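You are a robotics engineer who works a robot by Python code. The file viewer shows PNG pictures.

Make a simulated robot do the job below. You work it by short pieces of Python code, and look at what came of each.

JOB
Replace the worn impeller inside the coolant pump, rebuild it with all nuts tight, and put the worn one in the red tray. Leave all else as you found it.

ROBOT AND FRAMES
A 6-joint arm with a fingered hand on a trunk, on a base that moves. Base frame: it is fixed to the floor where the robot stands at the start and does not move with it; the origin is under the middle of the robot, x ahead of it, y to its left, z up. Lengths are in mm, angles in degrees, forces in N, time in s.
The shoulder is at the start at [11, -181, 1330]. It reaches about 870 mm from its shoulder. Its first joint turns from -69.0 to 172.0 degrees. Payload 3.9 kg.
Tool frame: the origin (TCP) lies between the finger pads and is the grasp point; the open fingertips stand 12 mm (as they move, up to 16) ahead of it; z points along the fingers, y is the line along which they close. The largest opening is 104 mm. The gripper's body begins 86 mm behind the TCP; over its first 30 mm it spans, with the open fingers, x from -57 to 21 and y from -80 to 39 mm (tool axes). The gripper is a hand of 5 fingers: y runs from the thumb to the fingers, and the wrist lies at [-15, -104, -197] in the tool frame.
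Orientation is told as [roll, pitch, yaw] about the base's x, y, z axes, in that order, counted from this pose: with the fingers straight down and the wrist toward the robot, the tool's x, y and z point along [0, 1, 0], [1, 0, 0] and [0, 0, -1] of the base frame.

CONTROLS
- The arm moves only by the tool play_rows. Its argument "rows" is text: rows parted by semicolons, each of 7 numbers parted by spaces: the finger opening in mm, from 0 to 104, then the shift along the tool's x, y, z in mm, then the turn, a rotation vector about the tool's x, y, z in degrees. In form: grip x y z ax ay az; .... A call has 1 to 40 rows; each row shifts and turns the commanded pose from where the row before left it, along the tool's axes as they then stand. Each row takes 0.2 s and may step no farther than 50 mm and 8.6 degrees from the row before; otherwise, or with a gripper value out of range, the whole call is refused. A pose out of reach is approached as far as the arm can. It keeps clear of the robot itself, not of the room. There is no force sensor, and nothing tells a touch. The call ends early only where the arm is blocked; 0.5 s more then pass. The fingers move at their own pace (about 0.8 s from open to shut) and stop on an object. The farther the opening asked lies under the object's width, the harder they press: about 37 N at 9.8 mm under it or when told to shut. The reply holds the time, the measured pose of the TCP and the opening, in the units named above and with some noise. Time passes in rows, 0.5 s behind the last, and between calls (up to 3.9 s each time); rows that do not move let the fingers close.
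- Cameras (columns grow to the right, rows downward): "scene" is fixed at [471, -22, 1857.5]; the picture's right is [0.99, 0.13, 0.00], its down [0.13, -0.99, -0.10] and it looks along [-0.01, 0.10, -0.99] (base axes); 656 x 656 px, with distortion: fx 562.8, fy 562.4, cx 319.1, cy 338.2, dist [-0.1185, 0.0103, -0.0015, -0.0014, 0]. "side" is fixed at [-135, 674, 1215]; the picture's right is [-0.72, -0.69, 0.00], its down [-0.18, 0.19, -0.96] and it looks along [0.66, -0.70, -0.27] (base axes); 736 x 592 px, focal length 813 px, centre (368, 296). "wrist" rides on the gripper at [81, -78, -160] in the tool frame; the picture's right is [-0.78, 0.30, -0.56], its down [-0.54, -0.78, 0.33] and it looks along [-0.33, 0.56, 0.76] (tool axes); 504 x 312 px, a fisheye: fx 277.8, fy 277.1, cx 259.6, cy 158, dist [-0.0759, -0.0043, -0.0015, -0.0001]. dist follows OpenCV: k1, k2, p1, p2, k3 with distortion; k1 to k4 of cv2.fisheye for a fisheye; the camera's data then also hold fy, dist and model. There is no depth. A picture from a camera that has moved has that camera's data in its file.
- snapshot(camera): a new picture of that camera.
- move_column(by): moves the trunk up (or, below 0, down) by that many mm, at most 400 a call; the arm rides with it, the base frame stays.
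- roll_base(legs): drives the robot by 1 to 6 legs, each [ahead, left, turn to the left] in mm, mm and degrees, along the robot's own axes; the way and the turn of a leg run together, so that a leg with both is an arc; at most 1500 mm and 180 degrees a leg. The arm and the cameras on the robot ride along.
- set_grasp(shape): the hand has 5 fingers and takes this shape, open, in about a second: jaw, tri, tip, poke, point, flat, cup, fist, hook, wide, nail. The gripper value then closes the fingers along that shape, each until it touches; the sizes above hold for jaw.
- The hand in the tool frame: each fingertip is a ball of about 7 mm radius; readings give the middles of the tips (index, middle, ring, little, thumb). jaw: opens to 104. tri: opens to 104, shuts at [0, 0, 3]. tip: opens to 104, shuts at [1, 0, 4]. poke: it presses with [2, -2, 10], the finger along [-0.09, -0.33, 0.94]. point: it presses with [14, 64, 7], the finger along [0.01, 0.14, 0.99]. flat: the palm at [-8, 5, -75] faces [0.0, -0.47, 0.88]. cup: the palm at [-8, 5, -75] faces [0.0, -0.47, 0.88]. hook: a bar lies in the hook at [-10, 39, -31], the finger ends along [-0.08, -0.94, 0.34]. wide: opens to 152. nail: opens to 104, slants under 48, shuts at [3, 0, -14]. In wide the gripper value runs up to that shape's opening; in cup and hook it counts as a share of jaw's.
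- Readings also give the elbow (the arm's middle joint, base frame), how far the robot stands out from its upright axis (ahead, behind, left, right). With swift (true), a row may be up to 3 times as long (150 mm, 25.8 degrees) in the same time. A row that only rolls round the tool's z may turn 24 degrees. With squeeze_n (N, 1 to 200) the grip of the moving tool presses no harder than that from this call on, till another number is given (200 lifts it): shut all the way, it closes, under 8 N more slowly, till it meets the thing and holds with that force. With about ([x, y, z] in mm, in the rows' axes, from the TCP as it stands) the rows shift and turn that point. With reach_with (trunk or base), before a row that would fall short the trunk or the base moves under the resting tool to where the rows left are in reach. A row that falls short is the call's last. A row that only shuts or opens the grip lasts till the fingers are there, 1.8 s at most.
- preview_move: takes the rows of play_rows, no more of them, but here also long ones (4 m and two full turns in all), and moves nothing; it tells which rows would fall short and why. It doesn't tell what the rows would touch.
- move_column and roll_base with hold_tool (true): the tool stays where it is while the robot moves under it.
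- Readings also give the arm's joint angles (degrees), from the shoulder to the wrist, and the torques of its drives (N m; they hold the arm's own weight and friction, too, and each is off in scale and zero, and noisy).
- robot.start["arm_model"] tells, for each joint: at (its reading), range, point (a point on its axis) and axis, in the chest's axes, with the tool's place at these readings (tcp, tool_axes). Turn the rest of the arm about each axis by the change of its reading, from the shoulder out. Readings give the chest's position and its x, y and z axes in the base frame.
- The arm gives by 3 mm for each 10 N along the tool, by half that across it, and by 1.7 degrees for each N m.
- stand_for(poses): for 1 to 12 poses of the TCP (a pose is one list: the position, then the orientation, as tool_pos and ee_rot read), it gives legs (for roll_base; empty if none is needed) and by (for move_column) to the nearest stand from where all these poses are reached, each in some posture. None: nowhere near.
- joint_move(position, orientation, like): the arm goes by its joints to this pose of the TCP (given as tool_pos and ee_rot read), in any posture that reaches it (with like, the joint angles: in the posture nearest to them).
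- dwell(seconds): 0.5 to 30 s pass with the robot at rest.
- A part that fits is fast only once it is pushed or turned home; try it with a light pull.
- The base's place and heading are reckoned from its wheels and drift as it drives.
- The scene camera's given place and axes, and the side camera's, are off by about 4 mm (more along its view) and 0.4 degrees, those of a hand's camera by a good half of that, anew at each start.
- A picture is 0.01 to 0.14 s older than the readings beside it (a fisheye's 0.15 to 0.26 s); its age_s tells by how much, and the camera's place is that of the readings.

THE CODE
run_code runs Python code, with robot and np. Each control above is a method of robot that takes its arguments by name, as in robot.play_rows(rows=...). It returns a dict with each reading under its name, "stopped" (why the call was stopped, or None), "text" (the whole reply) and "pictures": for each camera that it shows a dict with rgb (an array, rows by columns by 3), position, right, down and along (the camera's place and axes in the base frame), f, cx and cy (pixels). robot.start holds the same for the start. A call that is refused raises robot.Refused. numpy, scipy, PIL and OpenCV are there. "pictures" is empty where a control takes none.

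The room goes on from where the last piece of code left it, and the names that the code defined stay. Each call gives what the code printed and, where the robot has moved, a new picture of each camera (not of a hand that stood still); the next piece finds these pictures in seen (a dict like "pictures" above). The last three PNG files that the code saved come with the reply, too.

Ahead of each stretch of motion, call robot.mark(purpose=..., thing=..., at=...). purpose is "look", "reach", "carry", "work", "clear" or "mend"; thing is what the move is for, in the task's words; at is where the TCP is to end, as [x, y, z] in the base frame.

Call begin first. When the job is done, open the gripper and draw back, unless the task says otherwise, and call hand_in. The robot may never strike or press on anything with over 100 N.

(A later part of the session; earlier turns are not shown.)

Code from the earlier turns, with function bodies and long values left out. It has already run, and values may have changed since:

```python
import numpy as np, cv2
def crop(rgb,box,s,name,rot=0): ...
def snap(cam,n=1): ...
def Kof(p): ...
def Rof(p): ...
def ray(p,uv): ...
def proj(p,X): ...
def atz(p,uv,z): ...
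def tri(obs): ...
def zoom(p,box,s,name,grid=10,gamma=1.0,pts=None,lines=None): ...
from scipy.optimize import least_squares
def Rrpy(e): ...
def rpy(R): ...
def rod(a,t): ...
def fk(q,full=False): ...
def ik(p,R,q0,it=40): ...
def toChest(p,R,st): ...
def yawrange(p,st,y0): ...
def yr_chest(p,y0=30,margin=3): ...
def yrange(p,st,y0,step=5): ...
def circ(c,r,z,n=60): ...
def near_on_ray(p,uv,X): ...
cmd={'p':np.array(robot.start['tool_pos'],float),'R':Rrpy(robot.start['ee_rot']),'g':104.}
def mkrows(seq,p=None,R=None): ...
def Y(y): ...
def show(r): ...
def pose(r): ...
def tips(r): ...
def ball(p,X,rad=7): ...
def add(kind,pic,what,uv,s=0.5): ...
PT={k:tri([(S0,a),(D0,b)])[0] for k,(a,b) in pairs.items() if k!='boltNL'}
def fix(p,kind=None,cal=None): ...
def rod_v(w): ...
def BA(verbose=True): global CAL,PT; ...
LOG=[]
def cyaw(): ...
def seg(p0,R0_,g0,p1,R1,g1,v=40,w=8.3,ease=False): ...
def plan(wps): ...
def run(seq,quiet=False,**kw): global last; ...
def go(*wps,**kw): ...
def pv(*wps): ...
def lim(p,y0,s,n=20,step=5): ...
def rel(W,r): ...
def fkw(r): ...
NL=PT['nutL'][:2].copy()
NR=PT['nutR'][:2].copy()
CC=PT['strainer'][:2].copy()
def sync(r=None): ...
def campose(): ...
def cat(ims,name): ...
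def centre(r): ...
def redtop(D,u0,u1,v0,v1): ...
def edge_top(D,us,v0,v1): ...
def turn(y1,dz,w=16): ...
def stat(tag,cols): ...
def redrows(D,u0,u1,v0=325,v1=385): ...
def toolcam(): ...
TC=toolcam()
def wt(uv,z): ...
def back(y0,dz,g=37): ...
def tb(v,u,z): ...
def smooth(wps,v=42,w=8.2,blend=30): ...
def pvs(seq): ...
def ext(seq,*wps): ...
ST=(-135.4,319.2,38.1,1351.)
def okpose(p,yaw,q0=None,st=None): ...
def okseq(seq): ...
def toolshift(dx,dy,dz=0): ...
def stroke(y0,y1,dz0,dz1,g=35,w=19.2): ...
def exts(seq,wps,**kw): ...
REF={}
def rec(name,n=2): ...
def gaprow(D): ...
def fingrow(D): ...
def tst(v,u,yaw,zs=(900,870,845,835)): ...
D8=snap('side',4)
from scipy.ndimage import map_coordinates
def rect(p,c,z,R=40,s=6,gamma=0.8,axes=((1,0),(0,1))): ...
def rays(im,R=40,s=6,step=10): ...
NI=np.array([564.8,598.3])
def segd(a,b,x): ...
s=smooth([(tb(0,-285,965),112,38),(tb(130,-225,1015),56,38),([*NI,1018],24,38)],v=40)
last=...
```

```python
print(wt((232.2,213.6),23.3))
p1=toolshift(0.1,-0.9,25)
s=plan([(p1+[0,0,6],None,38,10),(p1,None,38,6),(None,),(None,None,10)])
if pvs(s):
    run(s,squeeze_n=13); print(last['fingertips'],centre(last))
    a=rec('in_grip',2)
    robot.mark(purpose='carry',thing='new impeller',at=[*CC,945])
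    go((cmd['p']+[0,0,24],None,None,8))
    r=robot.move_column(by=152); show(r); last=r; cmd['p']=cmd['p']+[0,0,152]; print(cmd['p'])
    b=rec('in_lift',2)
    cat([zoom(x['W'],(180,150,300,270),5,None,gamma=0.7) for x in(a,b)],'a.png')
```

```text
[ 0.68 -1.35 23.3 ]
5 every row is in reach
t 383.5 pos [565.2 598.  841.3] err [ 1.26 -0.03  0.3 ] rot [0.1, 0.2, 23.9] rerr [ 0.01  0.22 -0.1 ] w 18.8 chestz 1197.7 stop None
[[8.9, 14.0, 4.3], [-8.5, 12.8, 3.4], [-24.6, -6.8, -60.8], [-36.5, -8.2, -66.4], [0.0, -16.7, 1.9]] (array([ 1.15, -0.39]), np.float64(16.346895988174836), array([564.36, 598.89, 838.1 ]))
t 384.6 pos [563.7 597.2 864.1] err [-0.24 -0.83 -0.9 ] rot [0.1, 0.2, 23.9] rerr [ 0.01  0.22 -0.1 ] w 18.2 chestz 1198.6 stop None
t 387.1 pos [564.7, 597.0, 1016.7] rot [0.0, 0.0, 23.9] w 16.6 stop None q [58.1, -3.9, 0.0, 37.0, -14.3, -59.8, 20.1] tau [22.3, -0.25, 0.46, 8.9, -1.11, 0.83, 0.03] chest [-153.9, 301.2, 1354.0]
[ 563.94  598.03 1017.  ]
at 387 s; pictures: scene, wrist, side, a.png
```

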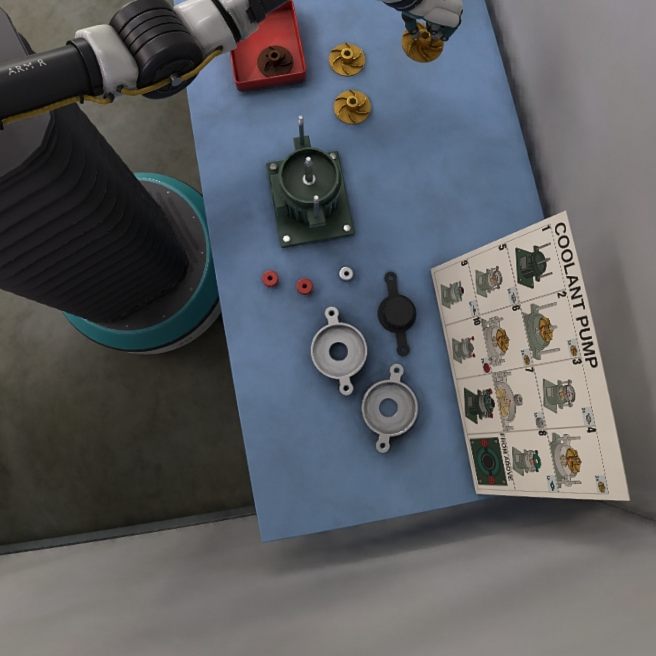

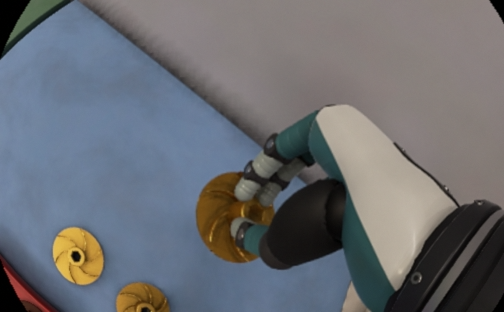

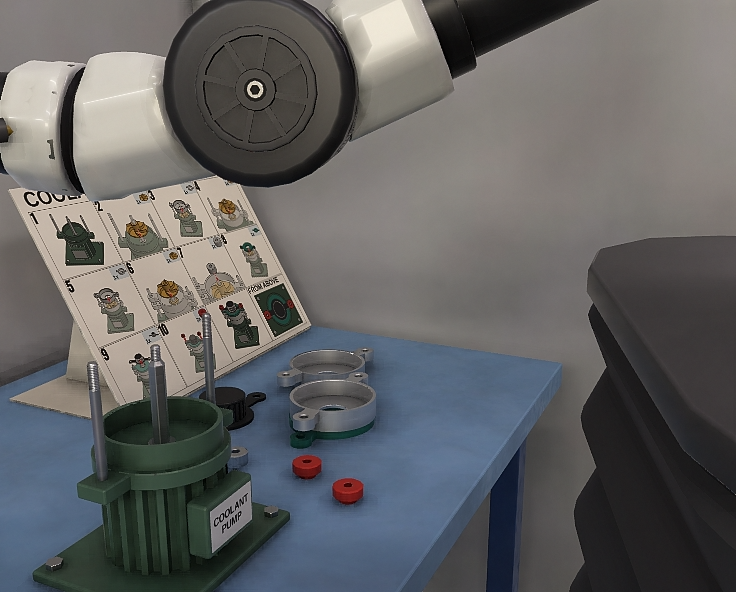

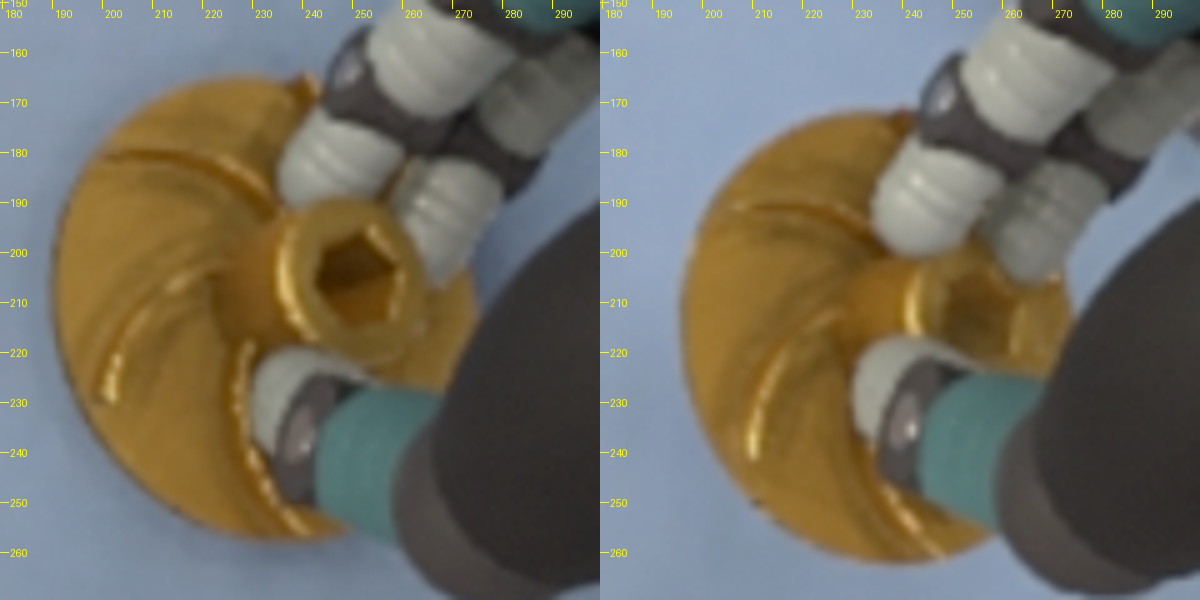

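```python
print(last['fingertips'],centre(last))
for c,l in LOG[-2:]: print(l['fingertips'])
W=snap('wrist',3);S=snap('scene',4)
cat([zoom(W,(185,155,295,270),7,None,gamma=0.7,lines=[ball(TC,np.array(x)) for x in np.array(last['fingertips'])[[0,1,4]]]),zoom(S,(390,0,470,75),9,None,gamma=0.7)],'a.png')
```

```text
[[8.0, 9.5, 2.3], [-9.3, 14.9, 3.0], [-24.5, -4.1, -65.7], [-37.3, -4.9, -70.3], [0.5, -16.3, 2.5]] (array([-4.71, -0.8 ]), np.float64(16.354611434026104), array([ 565.88,  592.37, 1014.1 ]))
[[8.9, 14.0, 4.3], [-8.5, 12.8, 3.4], [-24.6, -6.8, -60.8], [-36.5, -8.2, -66.4], [0.0, -16.7, 1.9]]
[[8.9, 14.0, 4.3], [-8.5, 12.8, 3.4], [-24.5, -4.6, -65.6], [-37.0, -5.2, -71.0], [0.0, -16.7, 1.9]]
at 387 s; pictures: a.png
```

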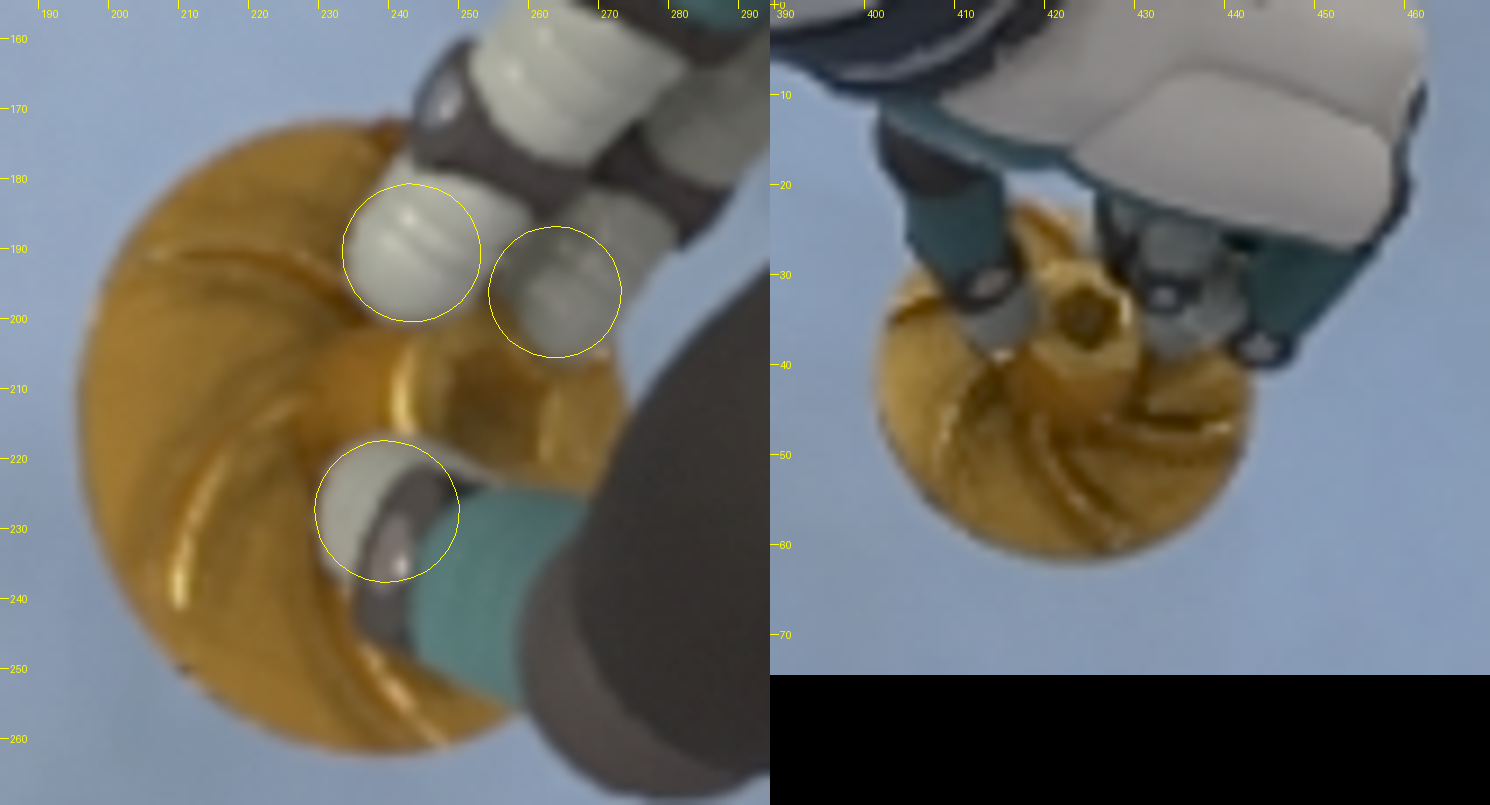

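```python
def tcp_for(c,off,yaw,z): return np.r_[np.array(c)-Y(yaw)[:2,:2]@np.array(off),z]
ph=tcp_for(CC,(-4.7,-0.8),5,1034)
s=smooth([(tb(120,-95,1052),14),(ph+[0,0,16],5),(ph,5)],v=40); s=ext(s,(None,))
run(s,squeeze_n=10); print(last['fingertips'],centre(last))
b=rec('in_over',3)
cat([zoom(b['D'],(95,295,220,400),7,None,gamma=0.7),zoom(b['W'],(185,155,295,270),6,None,gamma=0.7)],'a.png')
```

```text
t 389.6 pos [ 407.4  352.9 1034.1] err [-0.08 -0.04  0.1 ] rot [0.0, 0.1, 4.7] rerr [-0.01  0.1  -0.3 ] w 14.2 chestz 1353.6 stop None
[[7.6, 7.0, 1.4], [-7.8, 13.7, 3.7], [-24.5, -4.1, -65.7], [-37.3, -4.9, -70.3], [-1.7, -16.7, 2.9]] (array([-5.3 , -1.61]), np.float64(15.513272579060487), array([ 406.22,  347.48, 1031.44]))
at 390 s; pictures: scene, wrist, side, a.png
```

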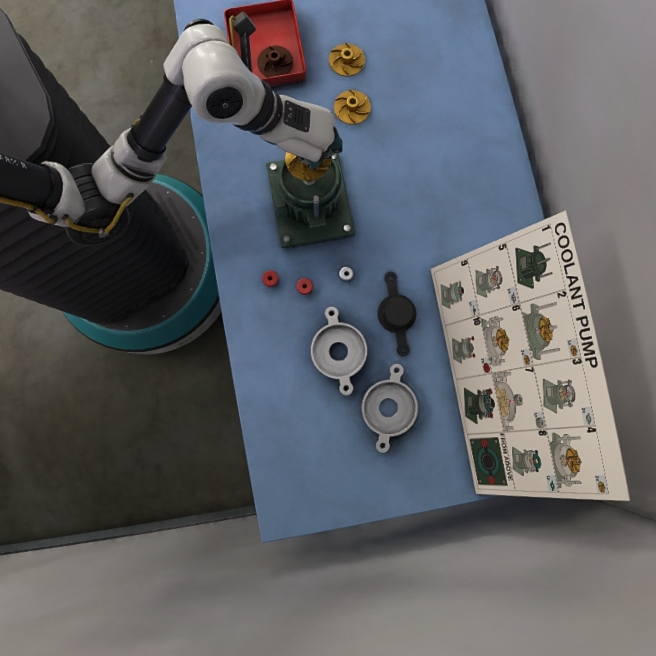

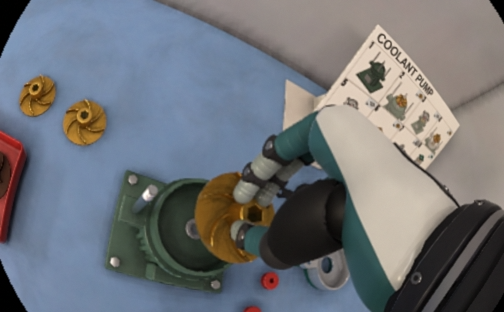

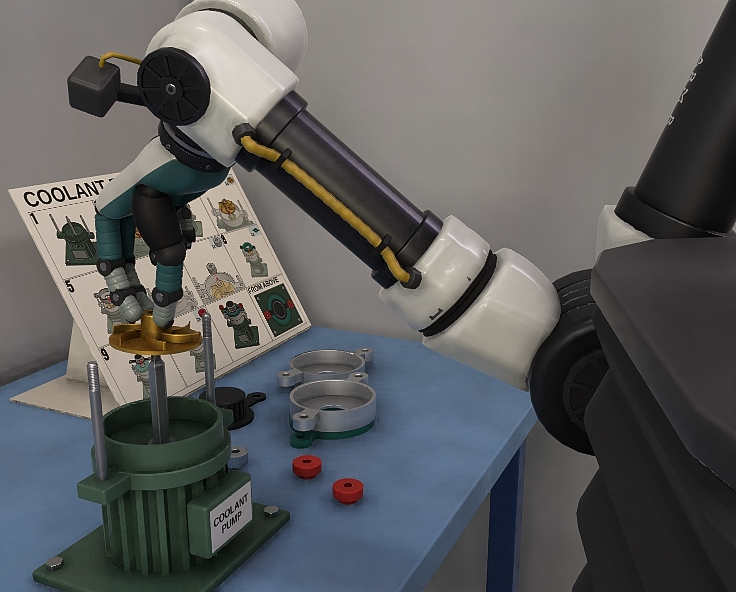

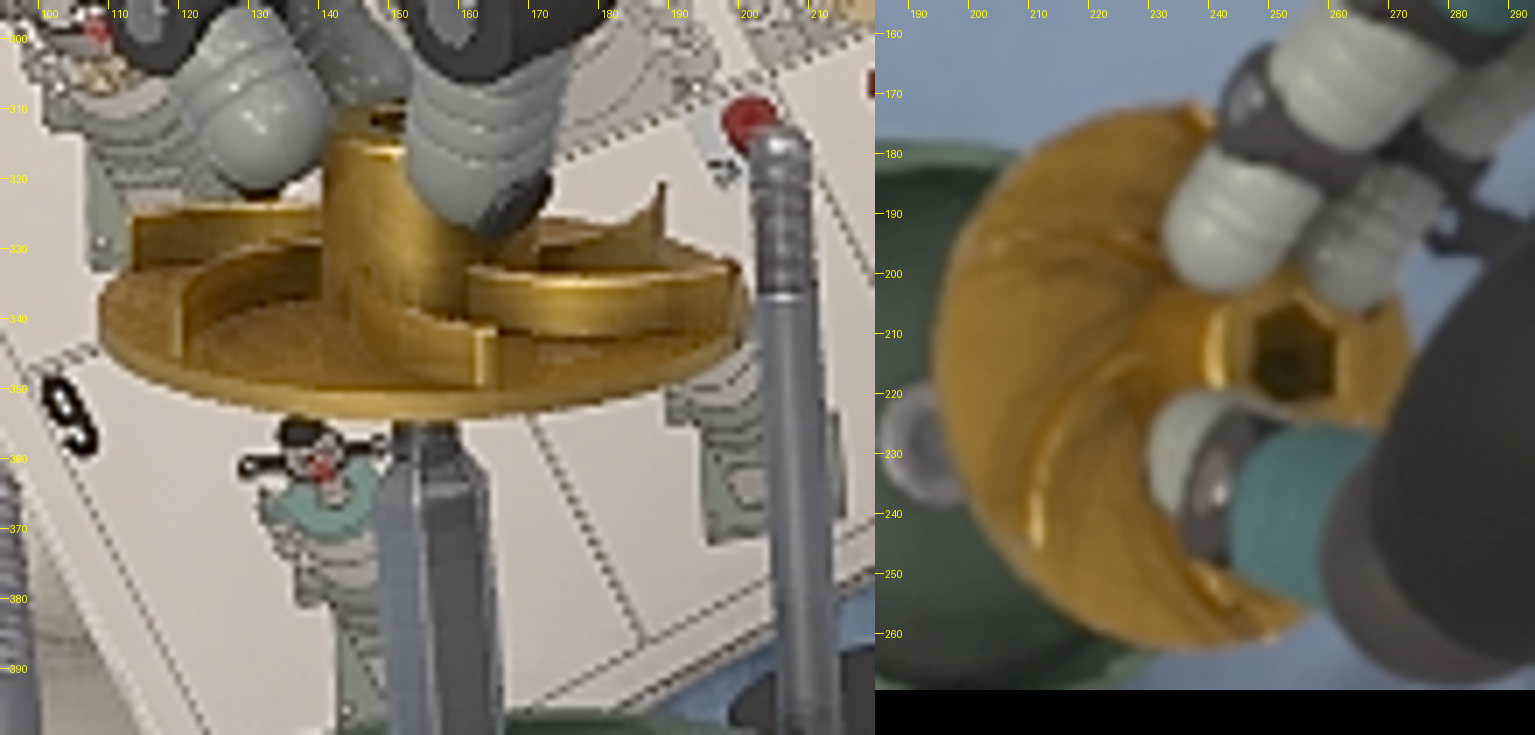

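```python
from scipy.spatial import ConvexHull
from scipy.ndimage import gaussian_filter
def brass(p):
    a=p['rgb'].astype(float); return gaussian_filter((a[...,0]-a[...,2])/(a.sum(2)+30),0.5)
def camfrom(p,R,rgb):
    q=dict(TC);q['rgb']=rgb;q['position']=p+R@TC['position'];q['right'],q['down'],q['along']=Rof(TC)@R.T;return q
def wristcam(ref,feats,zsig=0.6,z=None):
    """wrist camera pose from the commanded pose, refined on fixed marks"""
    p0,R0_=ref['cmd']['p'].copy(),ref['cmd']['R']
    p0[2]=p0[2]+0.3 if z is None else z
    def mk(x): return camfrom(p0+x[:3],rod_v(np.radians(x[3:]))@R0_,ref['W']['rgb'])
    def res(x): return np.concatenate([x[:2]/1.5,[x[2]/zsig],x[3:]/0.3]+[(proj(mk(x),X)-np.array(uv))/0.4 for X,uv in feats])
    s=least_squares(res,np.zeros(6)); print('hand vs cmd',s.x,'res',s.fun[6:]*0.4); return mk(s.x),s.x
def objT(x): return np.array(x[:3]),rod_v(np.radians([x[3],x[4],0]))
def hullpts(cam,x,circles,n=120):
    c,R=objT(x); L=np.concatenate([circ(o,r_,z_,n+1)[:-1] for o,r_,z_ in circles]); uv=proj(cam,c+L@R.T); h=ConvexHull(uv).vertices
    t=uv[np.roll(h,-1)]-uv[np.roll(h,1)]; t/=np.linalg.norm(t,axis=1)[:,None]; nrm=np.c_[t[:,1],-t[:,0]]
    nrm*=np.sign(((uv[h]-uv.mean(0))*nrm).sum(1))[:,None]; return L[h],uv[h],nrm
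def findedges(F,uv,nrm,rng_,thr,inmin,outmax):
    s=np.arange(-rng_-1.5,rng_+1.51,0.25); P_=uv[:,None]+s[None,:,None]*nrm[:,None]; v=map_coordinates(F,[P_[...,1],P_[...,0]],order=1)
    g=v[:,:-6]-v[:,6:]; sc=s[3:-3]; i=g.argmax(1); ok=(g.max(1)>thr)&(i>1)&(i<len(sc)-2); d=np.zeros(len(uv))
    for k in np.where(ok)[0]:
        w=np.clip(g[k]-0.6*g[k,i[k]],0,None)*(np.abs(sc-sc[i[k]])<1.6); d[k]=(w*sc).sum()/w.sum()
        if v[k,max(i[k]-3,0)]<inmin or v[k,min(i[k]+9,len(s)-1)]>outmax: ok[k]=False
    return d,ok
def fitimp(cams,x0,pts=(),name='a.png',RD=36.):
    x=np.array(x0,float); Fs=[brass(c) for c in cams]
    for rg in (4,3,2,1.5):
        data=[]
        for c,F in zip(cams,Fs):
            L,uv,n=hullpts(c,x,[((0,0),RD,0),((0,0),RD,2.5)]); d,ok=findedges(F,uv,n,rg,0.07,0.17,0.15); data.append((c,L[ok],uv[ok]+d[ok,None]*n[ok],n[ok]))
        def res(y):
            cc_,R=objT(y); o=[(((proj(c,cc_+(L*[y[5],y[5],1])@R.T).reshape(-1,2)-e)*n).sum(1))/0.6 for c,L,e,n in data if len(L)]
            o+=[(proj(c,cc_+R@np.array(l))-np.array(uv))/0.3 for c,l,uv in pts]; return np.concatenate(o+[[(y[5]-1)/0.01]])
        s=least_squares(res,np.r_[x,1],loss='soft_l1'); x=s.x[:5]
    print('imp',x,'scale',round(s.x[5],3),'n',[len(d[1]) for d in data],'rms',round(np.sqrt((s.fun**2).mean()),2),'sd',np.sqrt(np.diag(np.linalg.inv(s.jac.T@s.jac)))[:5])
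    cc_,R=objT(x); ims=[]
    for (c,L,e,n) in data:
        u,v=proj(c,cc_+R@[0,0,8]).astype(int); h=32 if c.get('model')=='radial' else 56
        ims.append(zoom(c,(u-h,v-h,u+h,v+h),250/h,None,gamma=0.7,grid=0,pts=e if len(e) else None,lines=[proj(c,cc_+circ((0,0),r_,z_)@R.T) for r_,z_ in((RD,0),(11.7,24))]))
    if name: cat(ims,name)
    return x
SL=np.array([385.5,413.0,1011.7]);SR=np.array([428.8,283.8,1011.5]);SH=np.array([407.15,348.3,1003.])
zoom(b['W'],(100,165,235,300),7,'b.png',gamma=0.7,pts=proj(camfrom(b['cmd']['p'],b['cmd']['R'],None),[SL,PT['boltNL'],PT['boltFL'],PT['boltNR']]))
Wc=camfrom(b['cmd']['p'],b['cmd']['R'],b['W']['rgb'])
x=fitimp([fix(b['D']),fix(b['S']),Wc],[407,348,1007,0,0],pts=[(Wc,(0,0,24),(254.4,213.5))])
```

```text
imp [ 406.9   347.03 1006.86    3.58   -1.38] scale 1.0 n [98, 64, 77] rms 1.04 sd [0.1  0.09 0.09 0.16 0.19]
at 390 s; pictures: b.png, a.png
```

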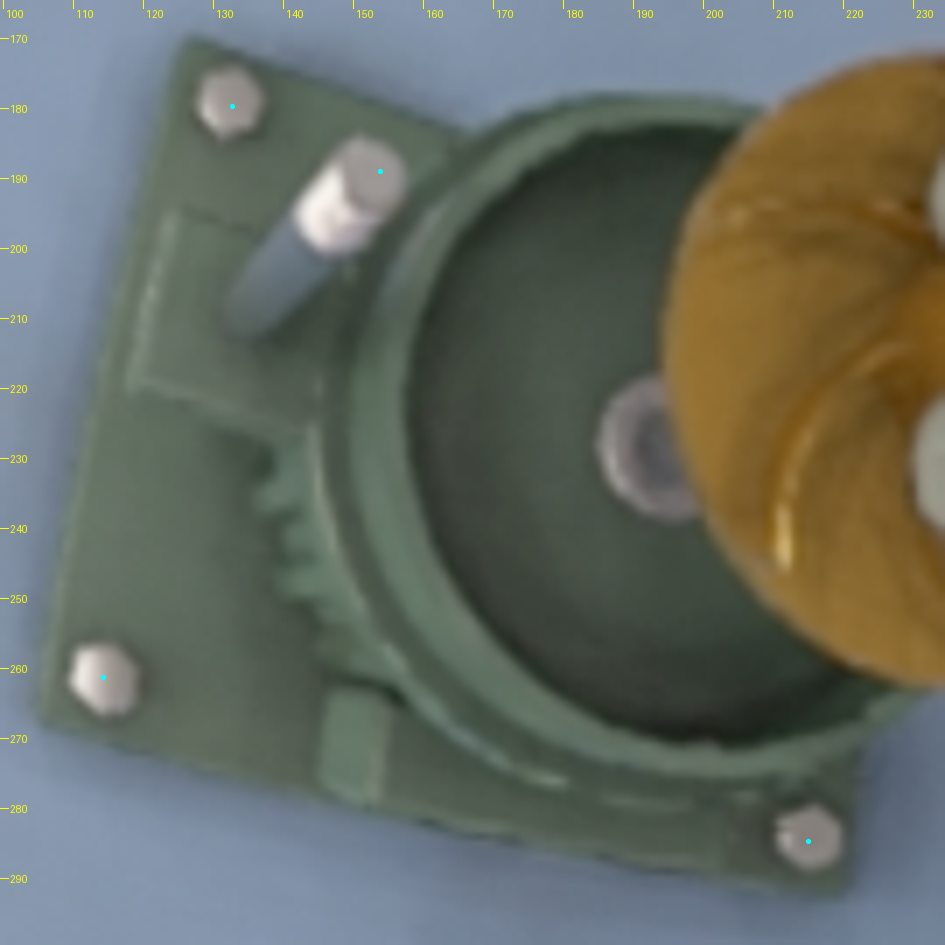

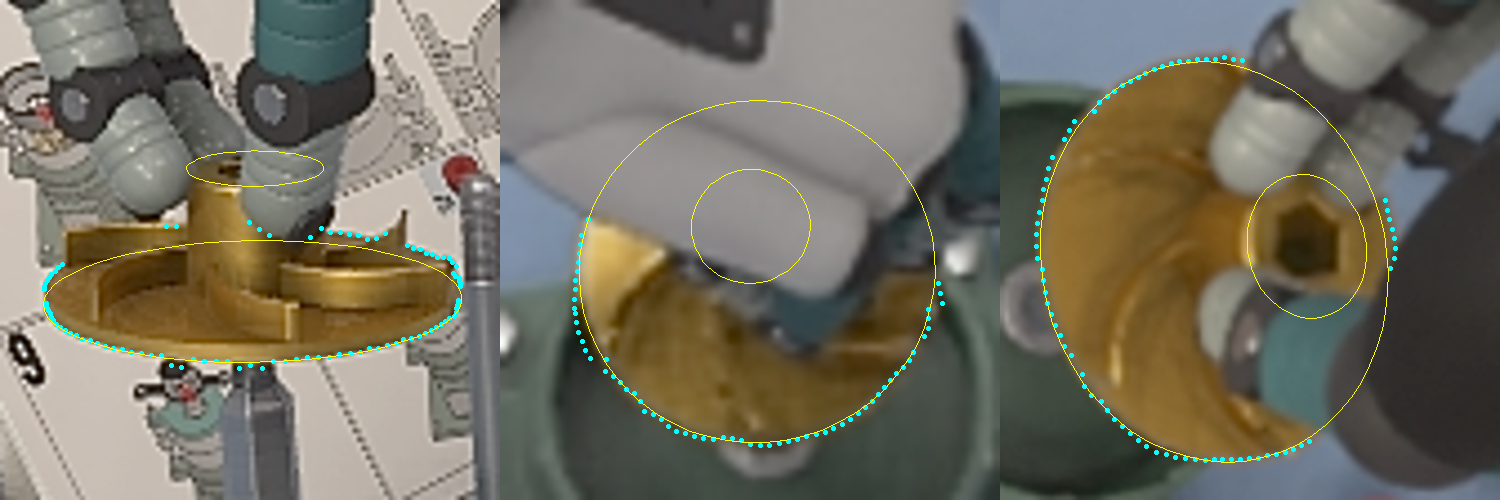

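```python
def vphase(cam,x,uvs,h=9.3):
    c,R=objT(x); out=[]
    for uv in uvs:
        o=R.T@(cam['position']-c); d=R.T@ray(cam,uv)
        # meet the rim cylinder or the vane-top plane, whichever is better conditioned
        if abs(d[2])>0.5: P_=o+d*(h-o[2])/d[2]
        else:
            a=d[:2]@d[:2];b_=o[:2]@d[:2];cq=o[:2]@o[:2]-35.**2; D_=np.sqrt(max(b_*b_-a*cq,0)); P_=min([o+d*(-b_+s*D_)/a for s in(-1,1)],key=lambda q:abs(q[2]-h))
        out.append((round(np.degrees(np.arctan2(P_[1],P_[0]))%60,1),round(np.hypot(*P_[:2]),1),round(P_[2],1)))
    return out
print(vphase(fix(b['D']),x,[(163.7,341),(120.3,338),(189.3,320.5),(113,325)]))
print('ref i2 on shaft',vphase(fix(D8),[*SH[:2],945,0,0],[(117.7,399.8),(193.3,390.7)]))
print('i3_up',vphase(fix(REF['i3_up']['D']),fitimp([fix(REF['i3_up']['D']),fix(REF['i3_up']['S']),camfrom(REF['i3_up']['cmd']['p'],REF['i3_up']['cmd']['R'],REF['i3_up']['W']['rgb'])],[407,348,1007,0,0],name=None),[(163.7,338.5),(120,337),(186,317),(111,327.5)]))
def retarget(x,tgt,dyaw):
    c,Ro=objT(x); G=rod_v(np.radians([0,0,dyaw]))@Ro.T
    return np.array(tgt)+G@(cmd['p']-c),G@cmd['R']
```

```text
[(np.float64(37.7), np.float64(35.0), np.float64(10.1)), (np.float64(40.4), np.float64(35.0), np.float64(9.5)), (np.float64(38.3), np.float64(35.0), np.float64(9.7)), (np.float64(38.2), np.float64(35.0), np.float64(9.4))]
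ref i2 on shaft [(np.float64(35.9), np.float64(35.0), np.float64(9.2)), (np.float64(34.1), np.float64(35.0), np.float64(8.3))]
imp [ 408.2   347.09 1007.66   -0.08    0.19] scale 0.998 n [86, 58, 78] rms 0.79 sd [0.1  0.08 0.1  0.19 0.22]
i3_up [(np.float64(40.3), np.float64(35.0), np.float64(10.8)), (np.float64(43.5), np.float64(35.0), np.float64(11.7)), (np.float64(41.0), np.float64(35.0), np.float64(9.3)), (np.float64(39.5), np.float64(35.0), np.float64(8.7))]
at 390 s; pictures: none, as the robot has not moved
```

```python
def cams(ref): return [fix(ref['D']),fix(ref['S']),camfrom(ref['cmd']['p'],ref['cmd']['R'],ref['W']['rgb'])]
for k,z in (('i2_24',968),('i3_14',981),('i3_25',993),('i2_up',1007)):
    print(k,end=' '); y=fitimp(cams(REF[k]),[407,348,z,0,0],name=None); c_,R_=objT(y); print('   mid of hub',(c_+R_@[0,0,12])[:2]-SH[:2])
```

```text
i2_24 imp [407.28 348.65 967.87  -0.73  -0.45] scale 1.004 n [94, 40, 79] rms 1.01 sd [0.13 0.08 0.12 0.2  0.24]
   mid of hub [0.04 0.5 ]
i3_14 imp [408.1  347.85 980.29   2.84   2.7 ] scale 1.01 n [85, 48, 75] rms 0.89 sd [0.12 0.09 0.12 0.21 0.21]
   mid of hub [ 1.51 -1.04]
i3_25 imp [408.58 346.94 992.46  -0.43   0.05] scale 1.002 n [84, 56, 76] rms 1.08 sd [0.12 0.09 0.11 0.23 0.24]
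   mid of hub [ 1.44 -1.27]
i2_up imp [ 407.8   348.92 1007.29   -1.34    0.89] scale 0.997 n [83, 47, 72] rms 1.19 sd [0.12 0.09 0.12 0.18 0.24]
   mid of hub [0.84 0.9 ]
at 390 s; pictures: none, as the robot has not moved
```

```python
TG=SH[:2]+[0.5,-0.1]
p1,R1=retarget(x,[*TG,1005.5],-3.5)
robot.mark(purpose='carry',thing='new impeller',at=[*p1[:2],946])
go((p1,R1,None,3,3),(None,),(p1+[0,0,-10],None,None,4),(None,)); print(last['fingertips'],last['joint torques'])
b=rec('in_stub',3)
x=fitimp(cams(b),[*TG,995.5,0,0])
zoom(b['D'],(95,305,220,400),7,'b.png',gamma=0.7)
```

```text
t 391.2 pos [ 409.2  354.7 1023.1] err [-0.14 -0.99  0.9 ] rot [-3.4, 1.6, 1.2] rerr [ 0.04 -0.08 -0.25] w 12.9 chestz 1353.6 stop None
[[7.8, 8.0, 2.0], [-8.4, 13.6, 3.3], [-24.5, -4.1, -65.7], [-37.3, -4.9, -70.3], [-0.4, -17.2, 2.6]] [11.83, 2.56, 0.23, 7.2, -1.08, 0.77, 0.13]
imp [407.76 348.48 996.02   0.77  -0.64] scale 1.004 n [89, 69, 77] rms 1.06 sd [0.12 0.1  0.1  0.18 0.21]
at 391 s; pictures: scene, wrist, side, a.png, b.png
```

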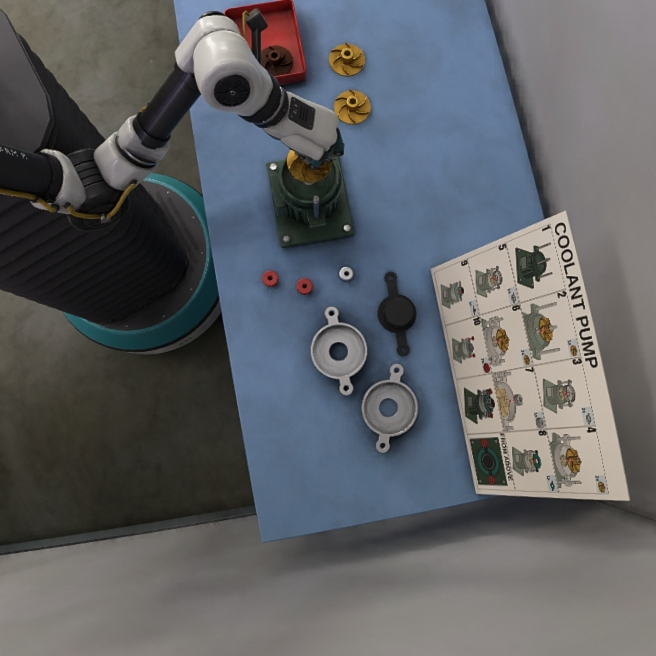

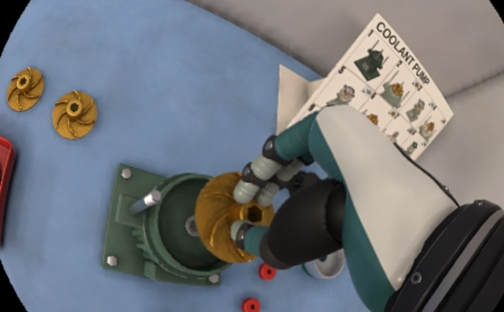

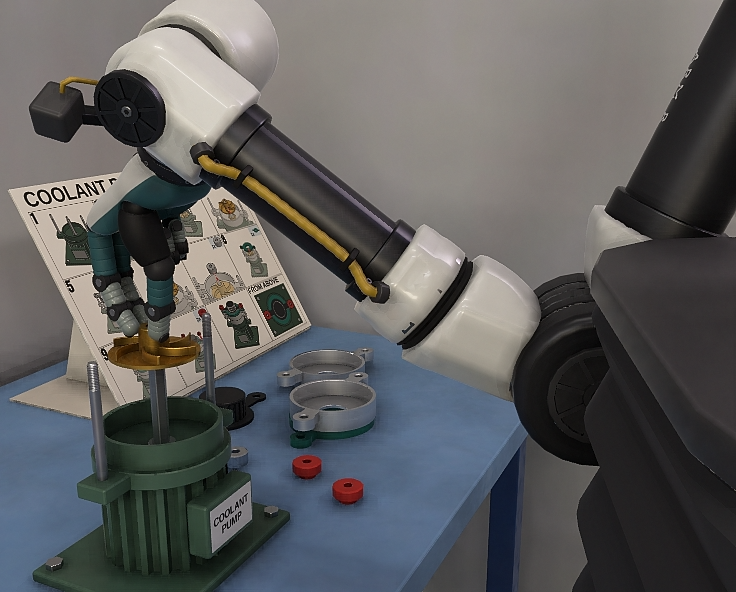

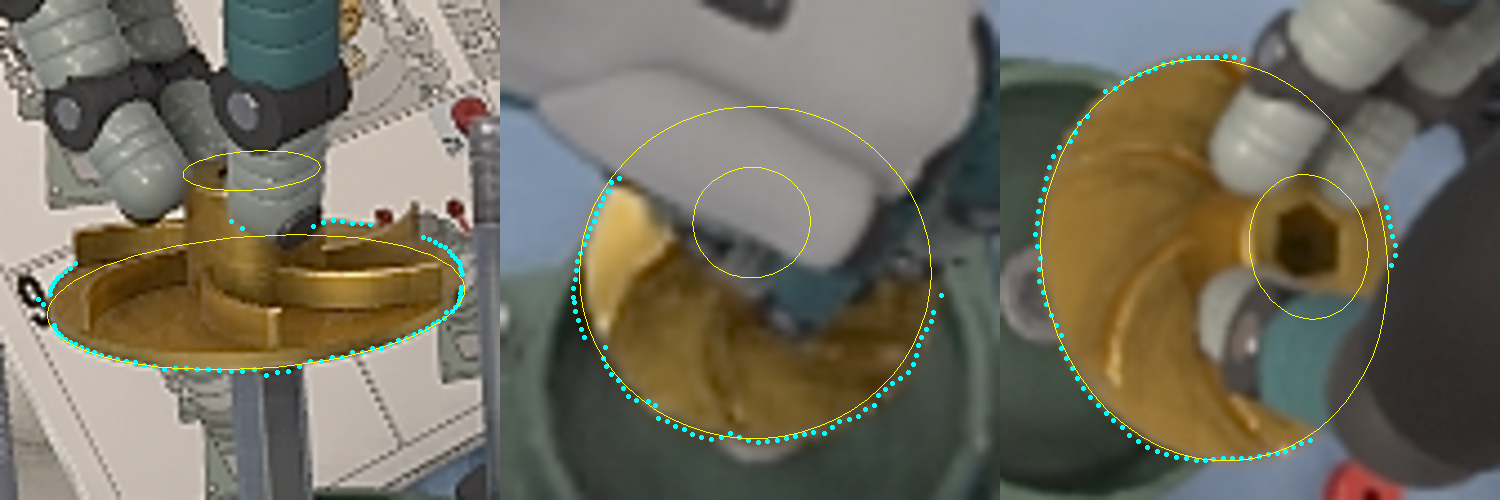

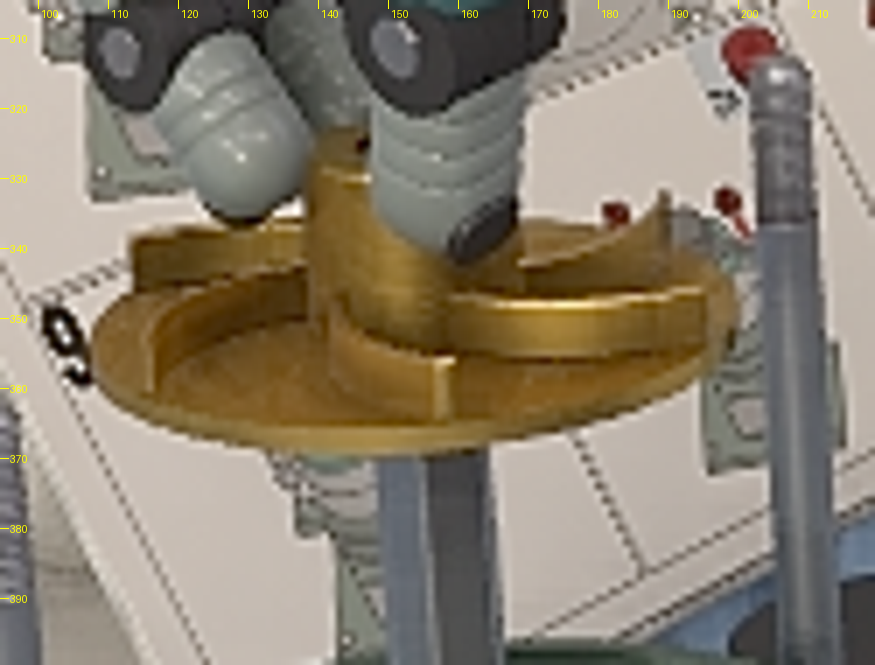

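```python
p1=cmd['p']+[-0.4,-0.4,0]
go((p1+[0,0,-2],None,None),(p1+[0,0,-13],None,None,3),(None,)); print(last['fingertips'],last['joint torques'])
b=rec('in_hex',2)
x=fitimp(cams(b),[*TG,983,0,0],name=None)
zoom(b['D'],(95,315,220,410),6,'b.png',gamma=0.7)
```

```text
t 392.5 pos [ 407.7  354.6 1009.7] err [-1.24 -0.69  0.5 ] rot [-3.4, 1.7, 1.2] rerr [ 0.04  0.02 -0.25] w 12.7 chestz 1353.9 stop None
[[7.8, 8.0, 2.0], [-8.4, 13.6, 3.3], [-24.5, -4.1, -65.7], [-37.3, -4.9, -70.3], [-0.4, -17.2, 2.6]] [11.1, 1.89, 0.42, 6.67, -1.49, 0.85, 0.07]
imp [406.97 348.82 982.73   3.84  -0.56] scale 1.008 n [97, 65, 64] rms 1.2 sd [0.11 0.11 0.1  0.17 0.21]
at 393 s; pictures: scene, wrist, side, b.png
```

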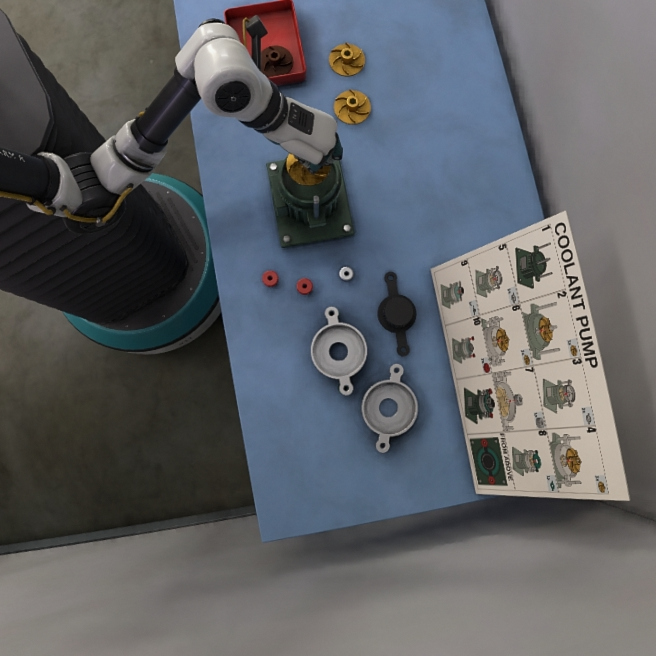

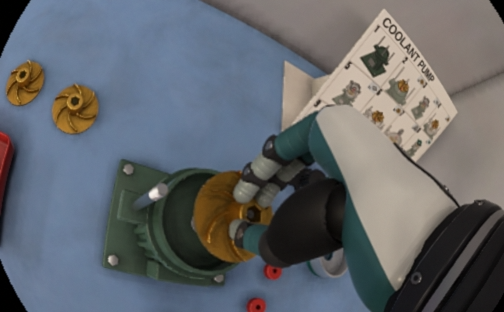

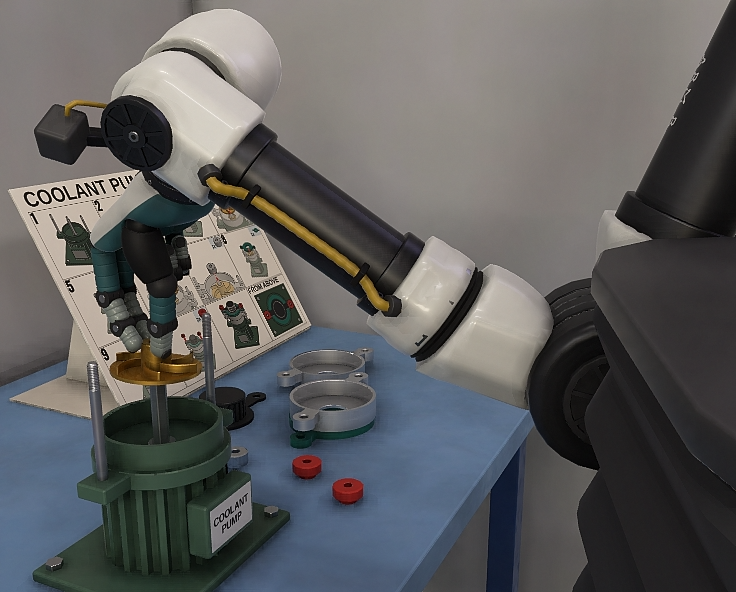

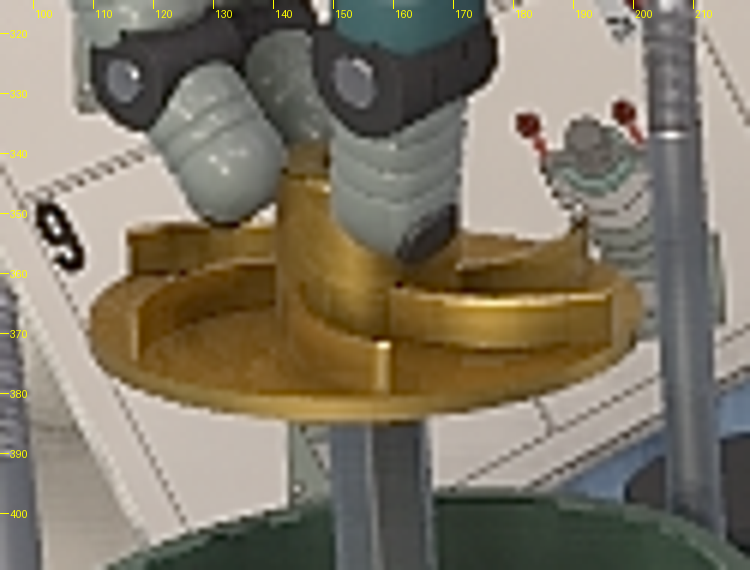

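```python
p1=cmd['p']+[0.3,1.0,0]
go((p1+[0,0,-3],None,None),(p1+[0,0,-33],None,None,5),(None,)); print(last['fingertips'],last['joint torques'])
b=rec('in_mid',2)
x=fitimp(cams(b),[*TG,950,0,0],name=None)
zoom(b['D'],(90,320,230,450),5,'b.png',gamma=0.7)
pv((cmd['p']+[0,0,-30],None,None,5))
```

```text
t 394.2 pos [408.8 354.8 978.3] err [-0.44 -1.49  2.1 ] rot [-3.4, 1.6, 1.2] rerr [ 0.04 -0.08 -0.25] w 14.7 chestz 1353.9 stop None
[[7.8, 8.0, 2.0], [-8.8, 13.5, 3.8], [-24.5, -4.1, -65.7], [-37.3, -4.9, -70.3], [-0.4, -17.2, 2.6]] [10.49, 2.6, 0.15, 7.15, -1.6, 0.55, 0.03]
imp [406.95 347.86 949.86   0.88  -1.17] scale 1.024 n [79, 62, 27] rms 1.09 sd [0.14 0.13 0.11 0.19 0.25]
6 every row is in reach
at 394 s; pictures: scene, wrist, side, b.png
```

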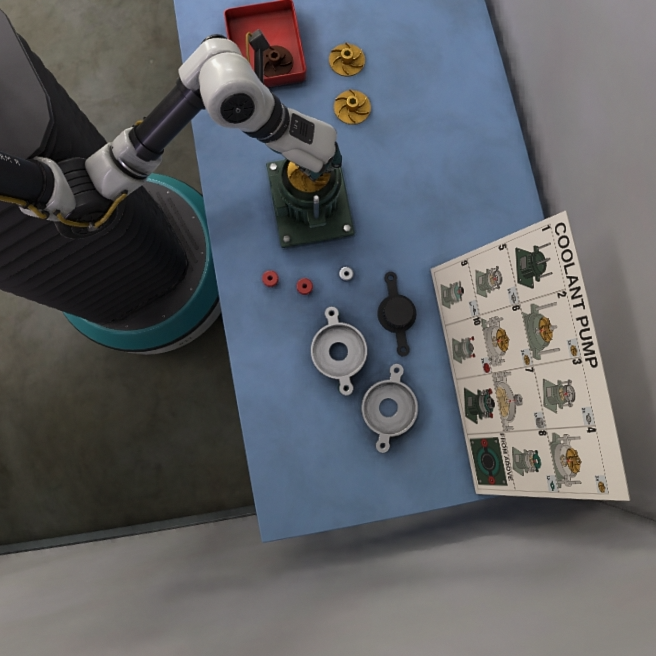

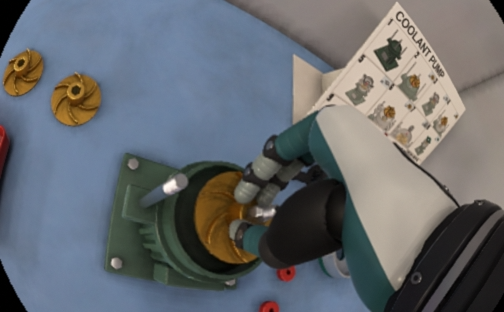

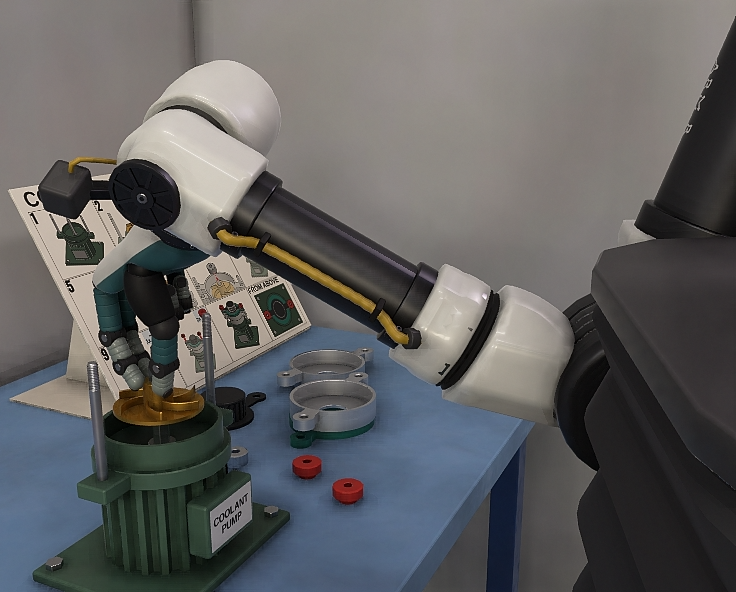

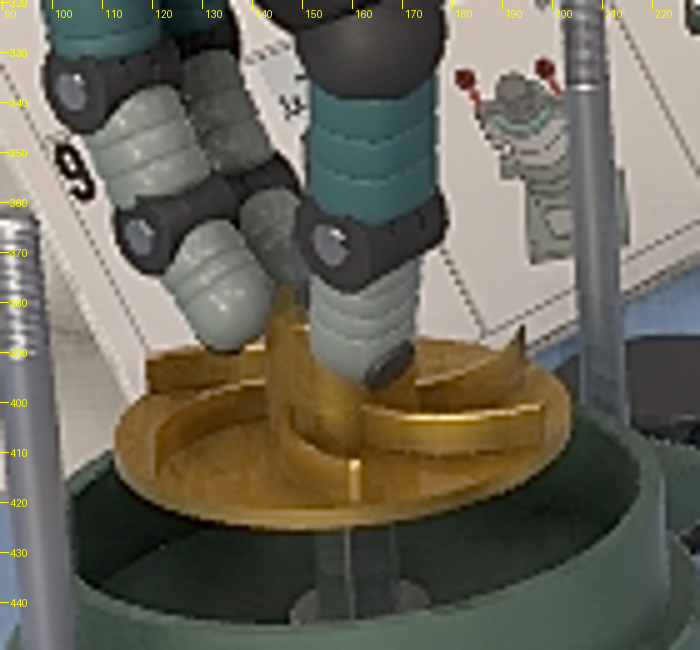

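```python
p1=cmd['p']+[0.2,0.2,0]
go((p1+[0,0,-25],None,None,5),(p1+[0,0,-30.5],None,None,2.8),(None,)); print(last['fingertips'],last['joint torques'])
b=rec('in_seat',2)
cat([zoom(REF['i1_grip']['D'],(100,370,230,455),5,None,gamma=0.7),zoom(b['D'],(100,370,230,455),5,None,gamma=0.7)],'b.png')
```

```text
t 396.3 pos [408.7 355.7 948.1] err [-0.74 -0.79  2.4 ] rot [-3.4, 1.6, 1.2] rerr [ 0.04 -0.08 -0.25] w 14.5 chestz 1353.9 stop None
[[7.7, 6.7, 2.0], [-8.8, 13.5, 3.8], [-24.5, -4.1, -65.7], [-37.3, -4.9, -70.3], [-0.9, -17.6, 3.1]] [9.19, 2.16, 0.28, 7.14, -1.14, 0.58, 0.07]
at 396 s; pictures: scene, wrist, side, b.png
```

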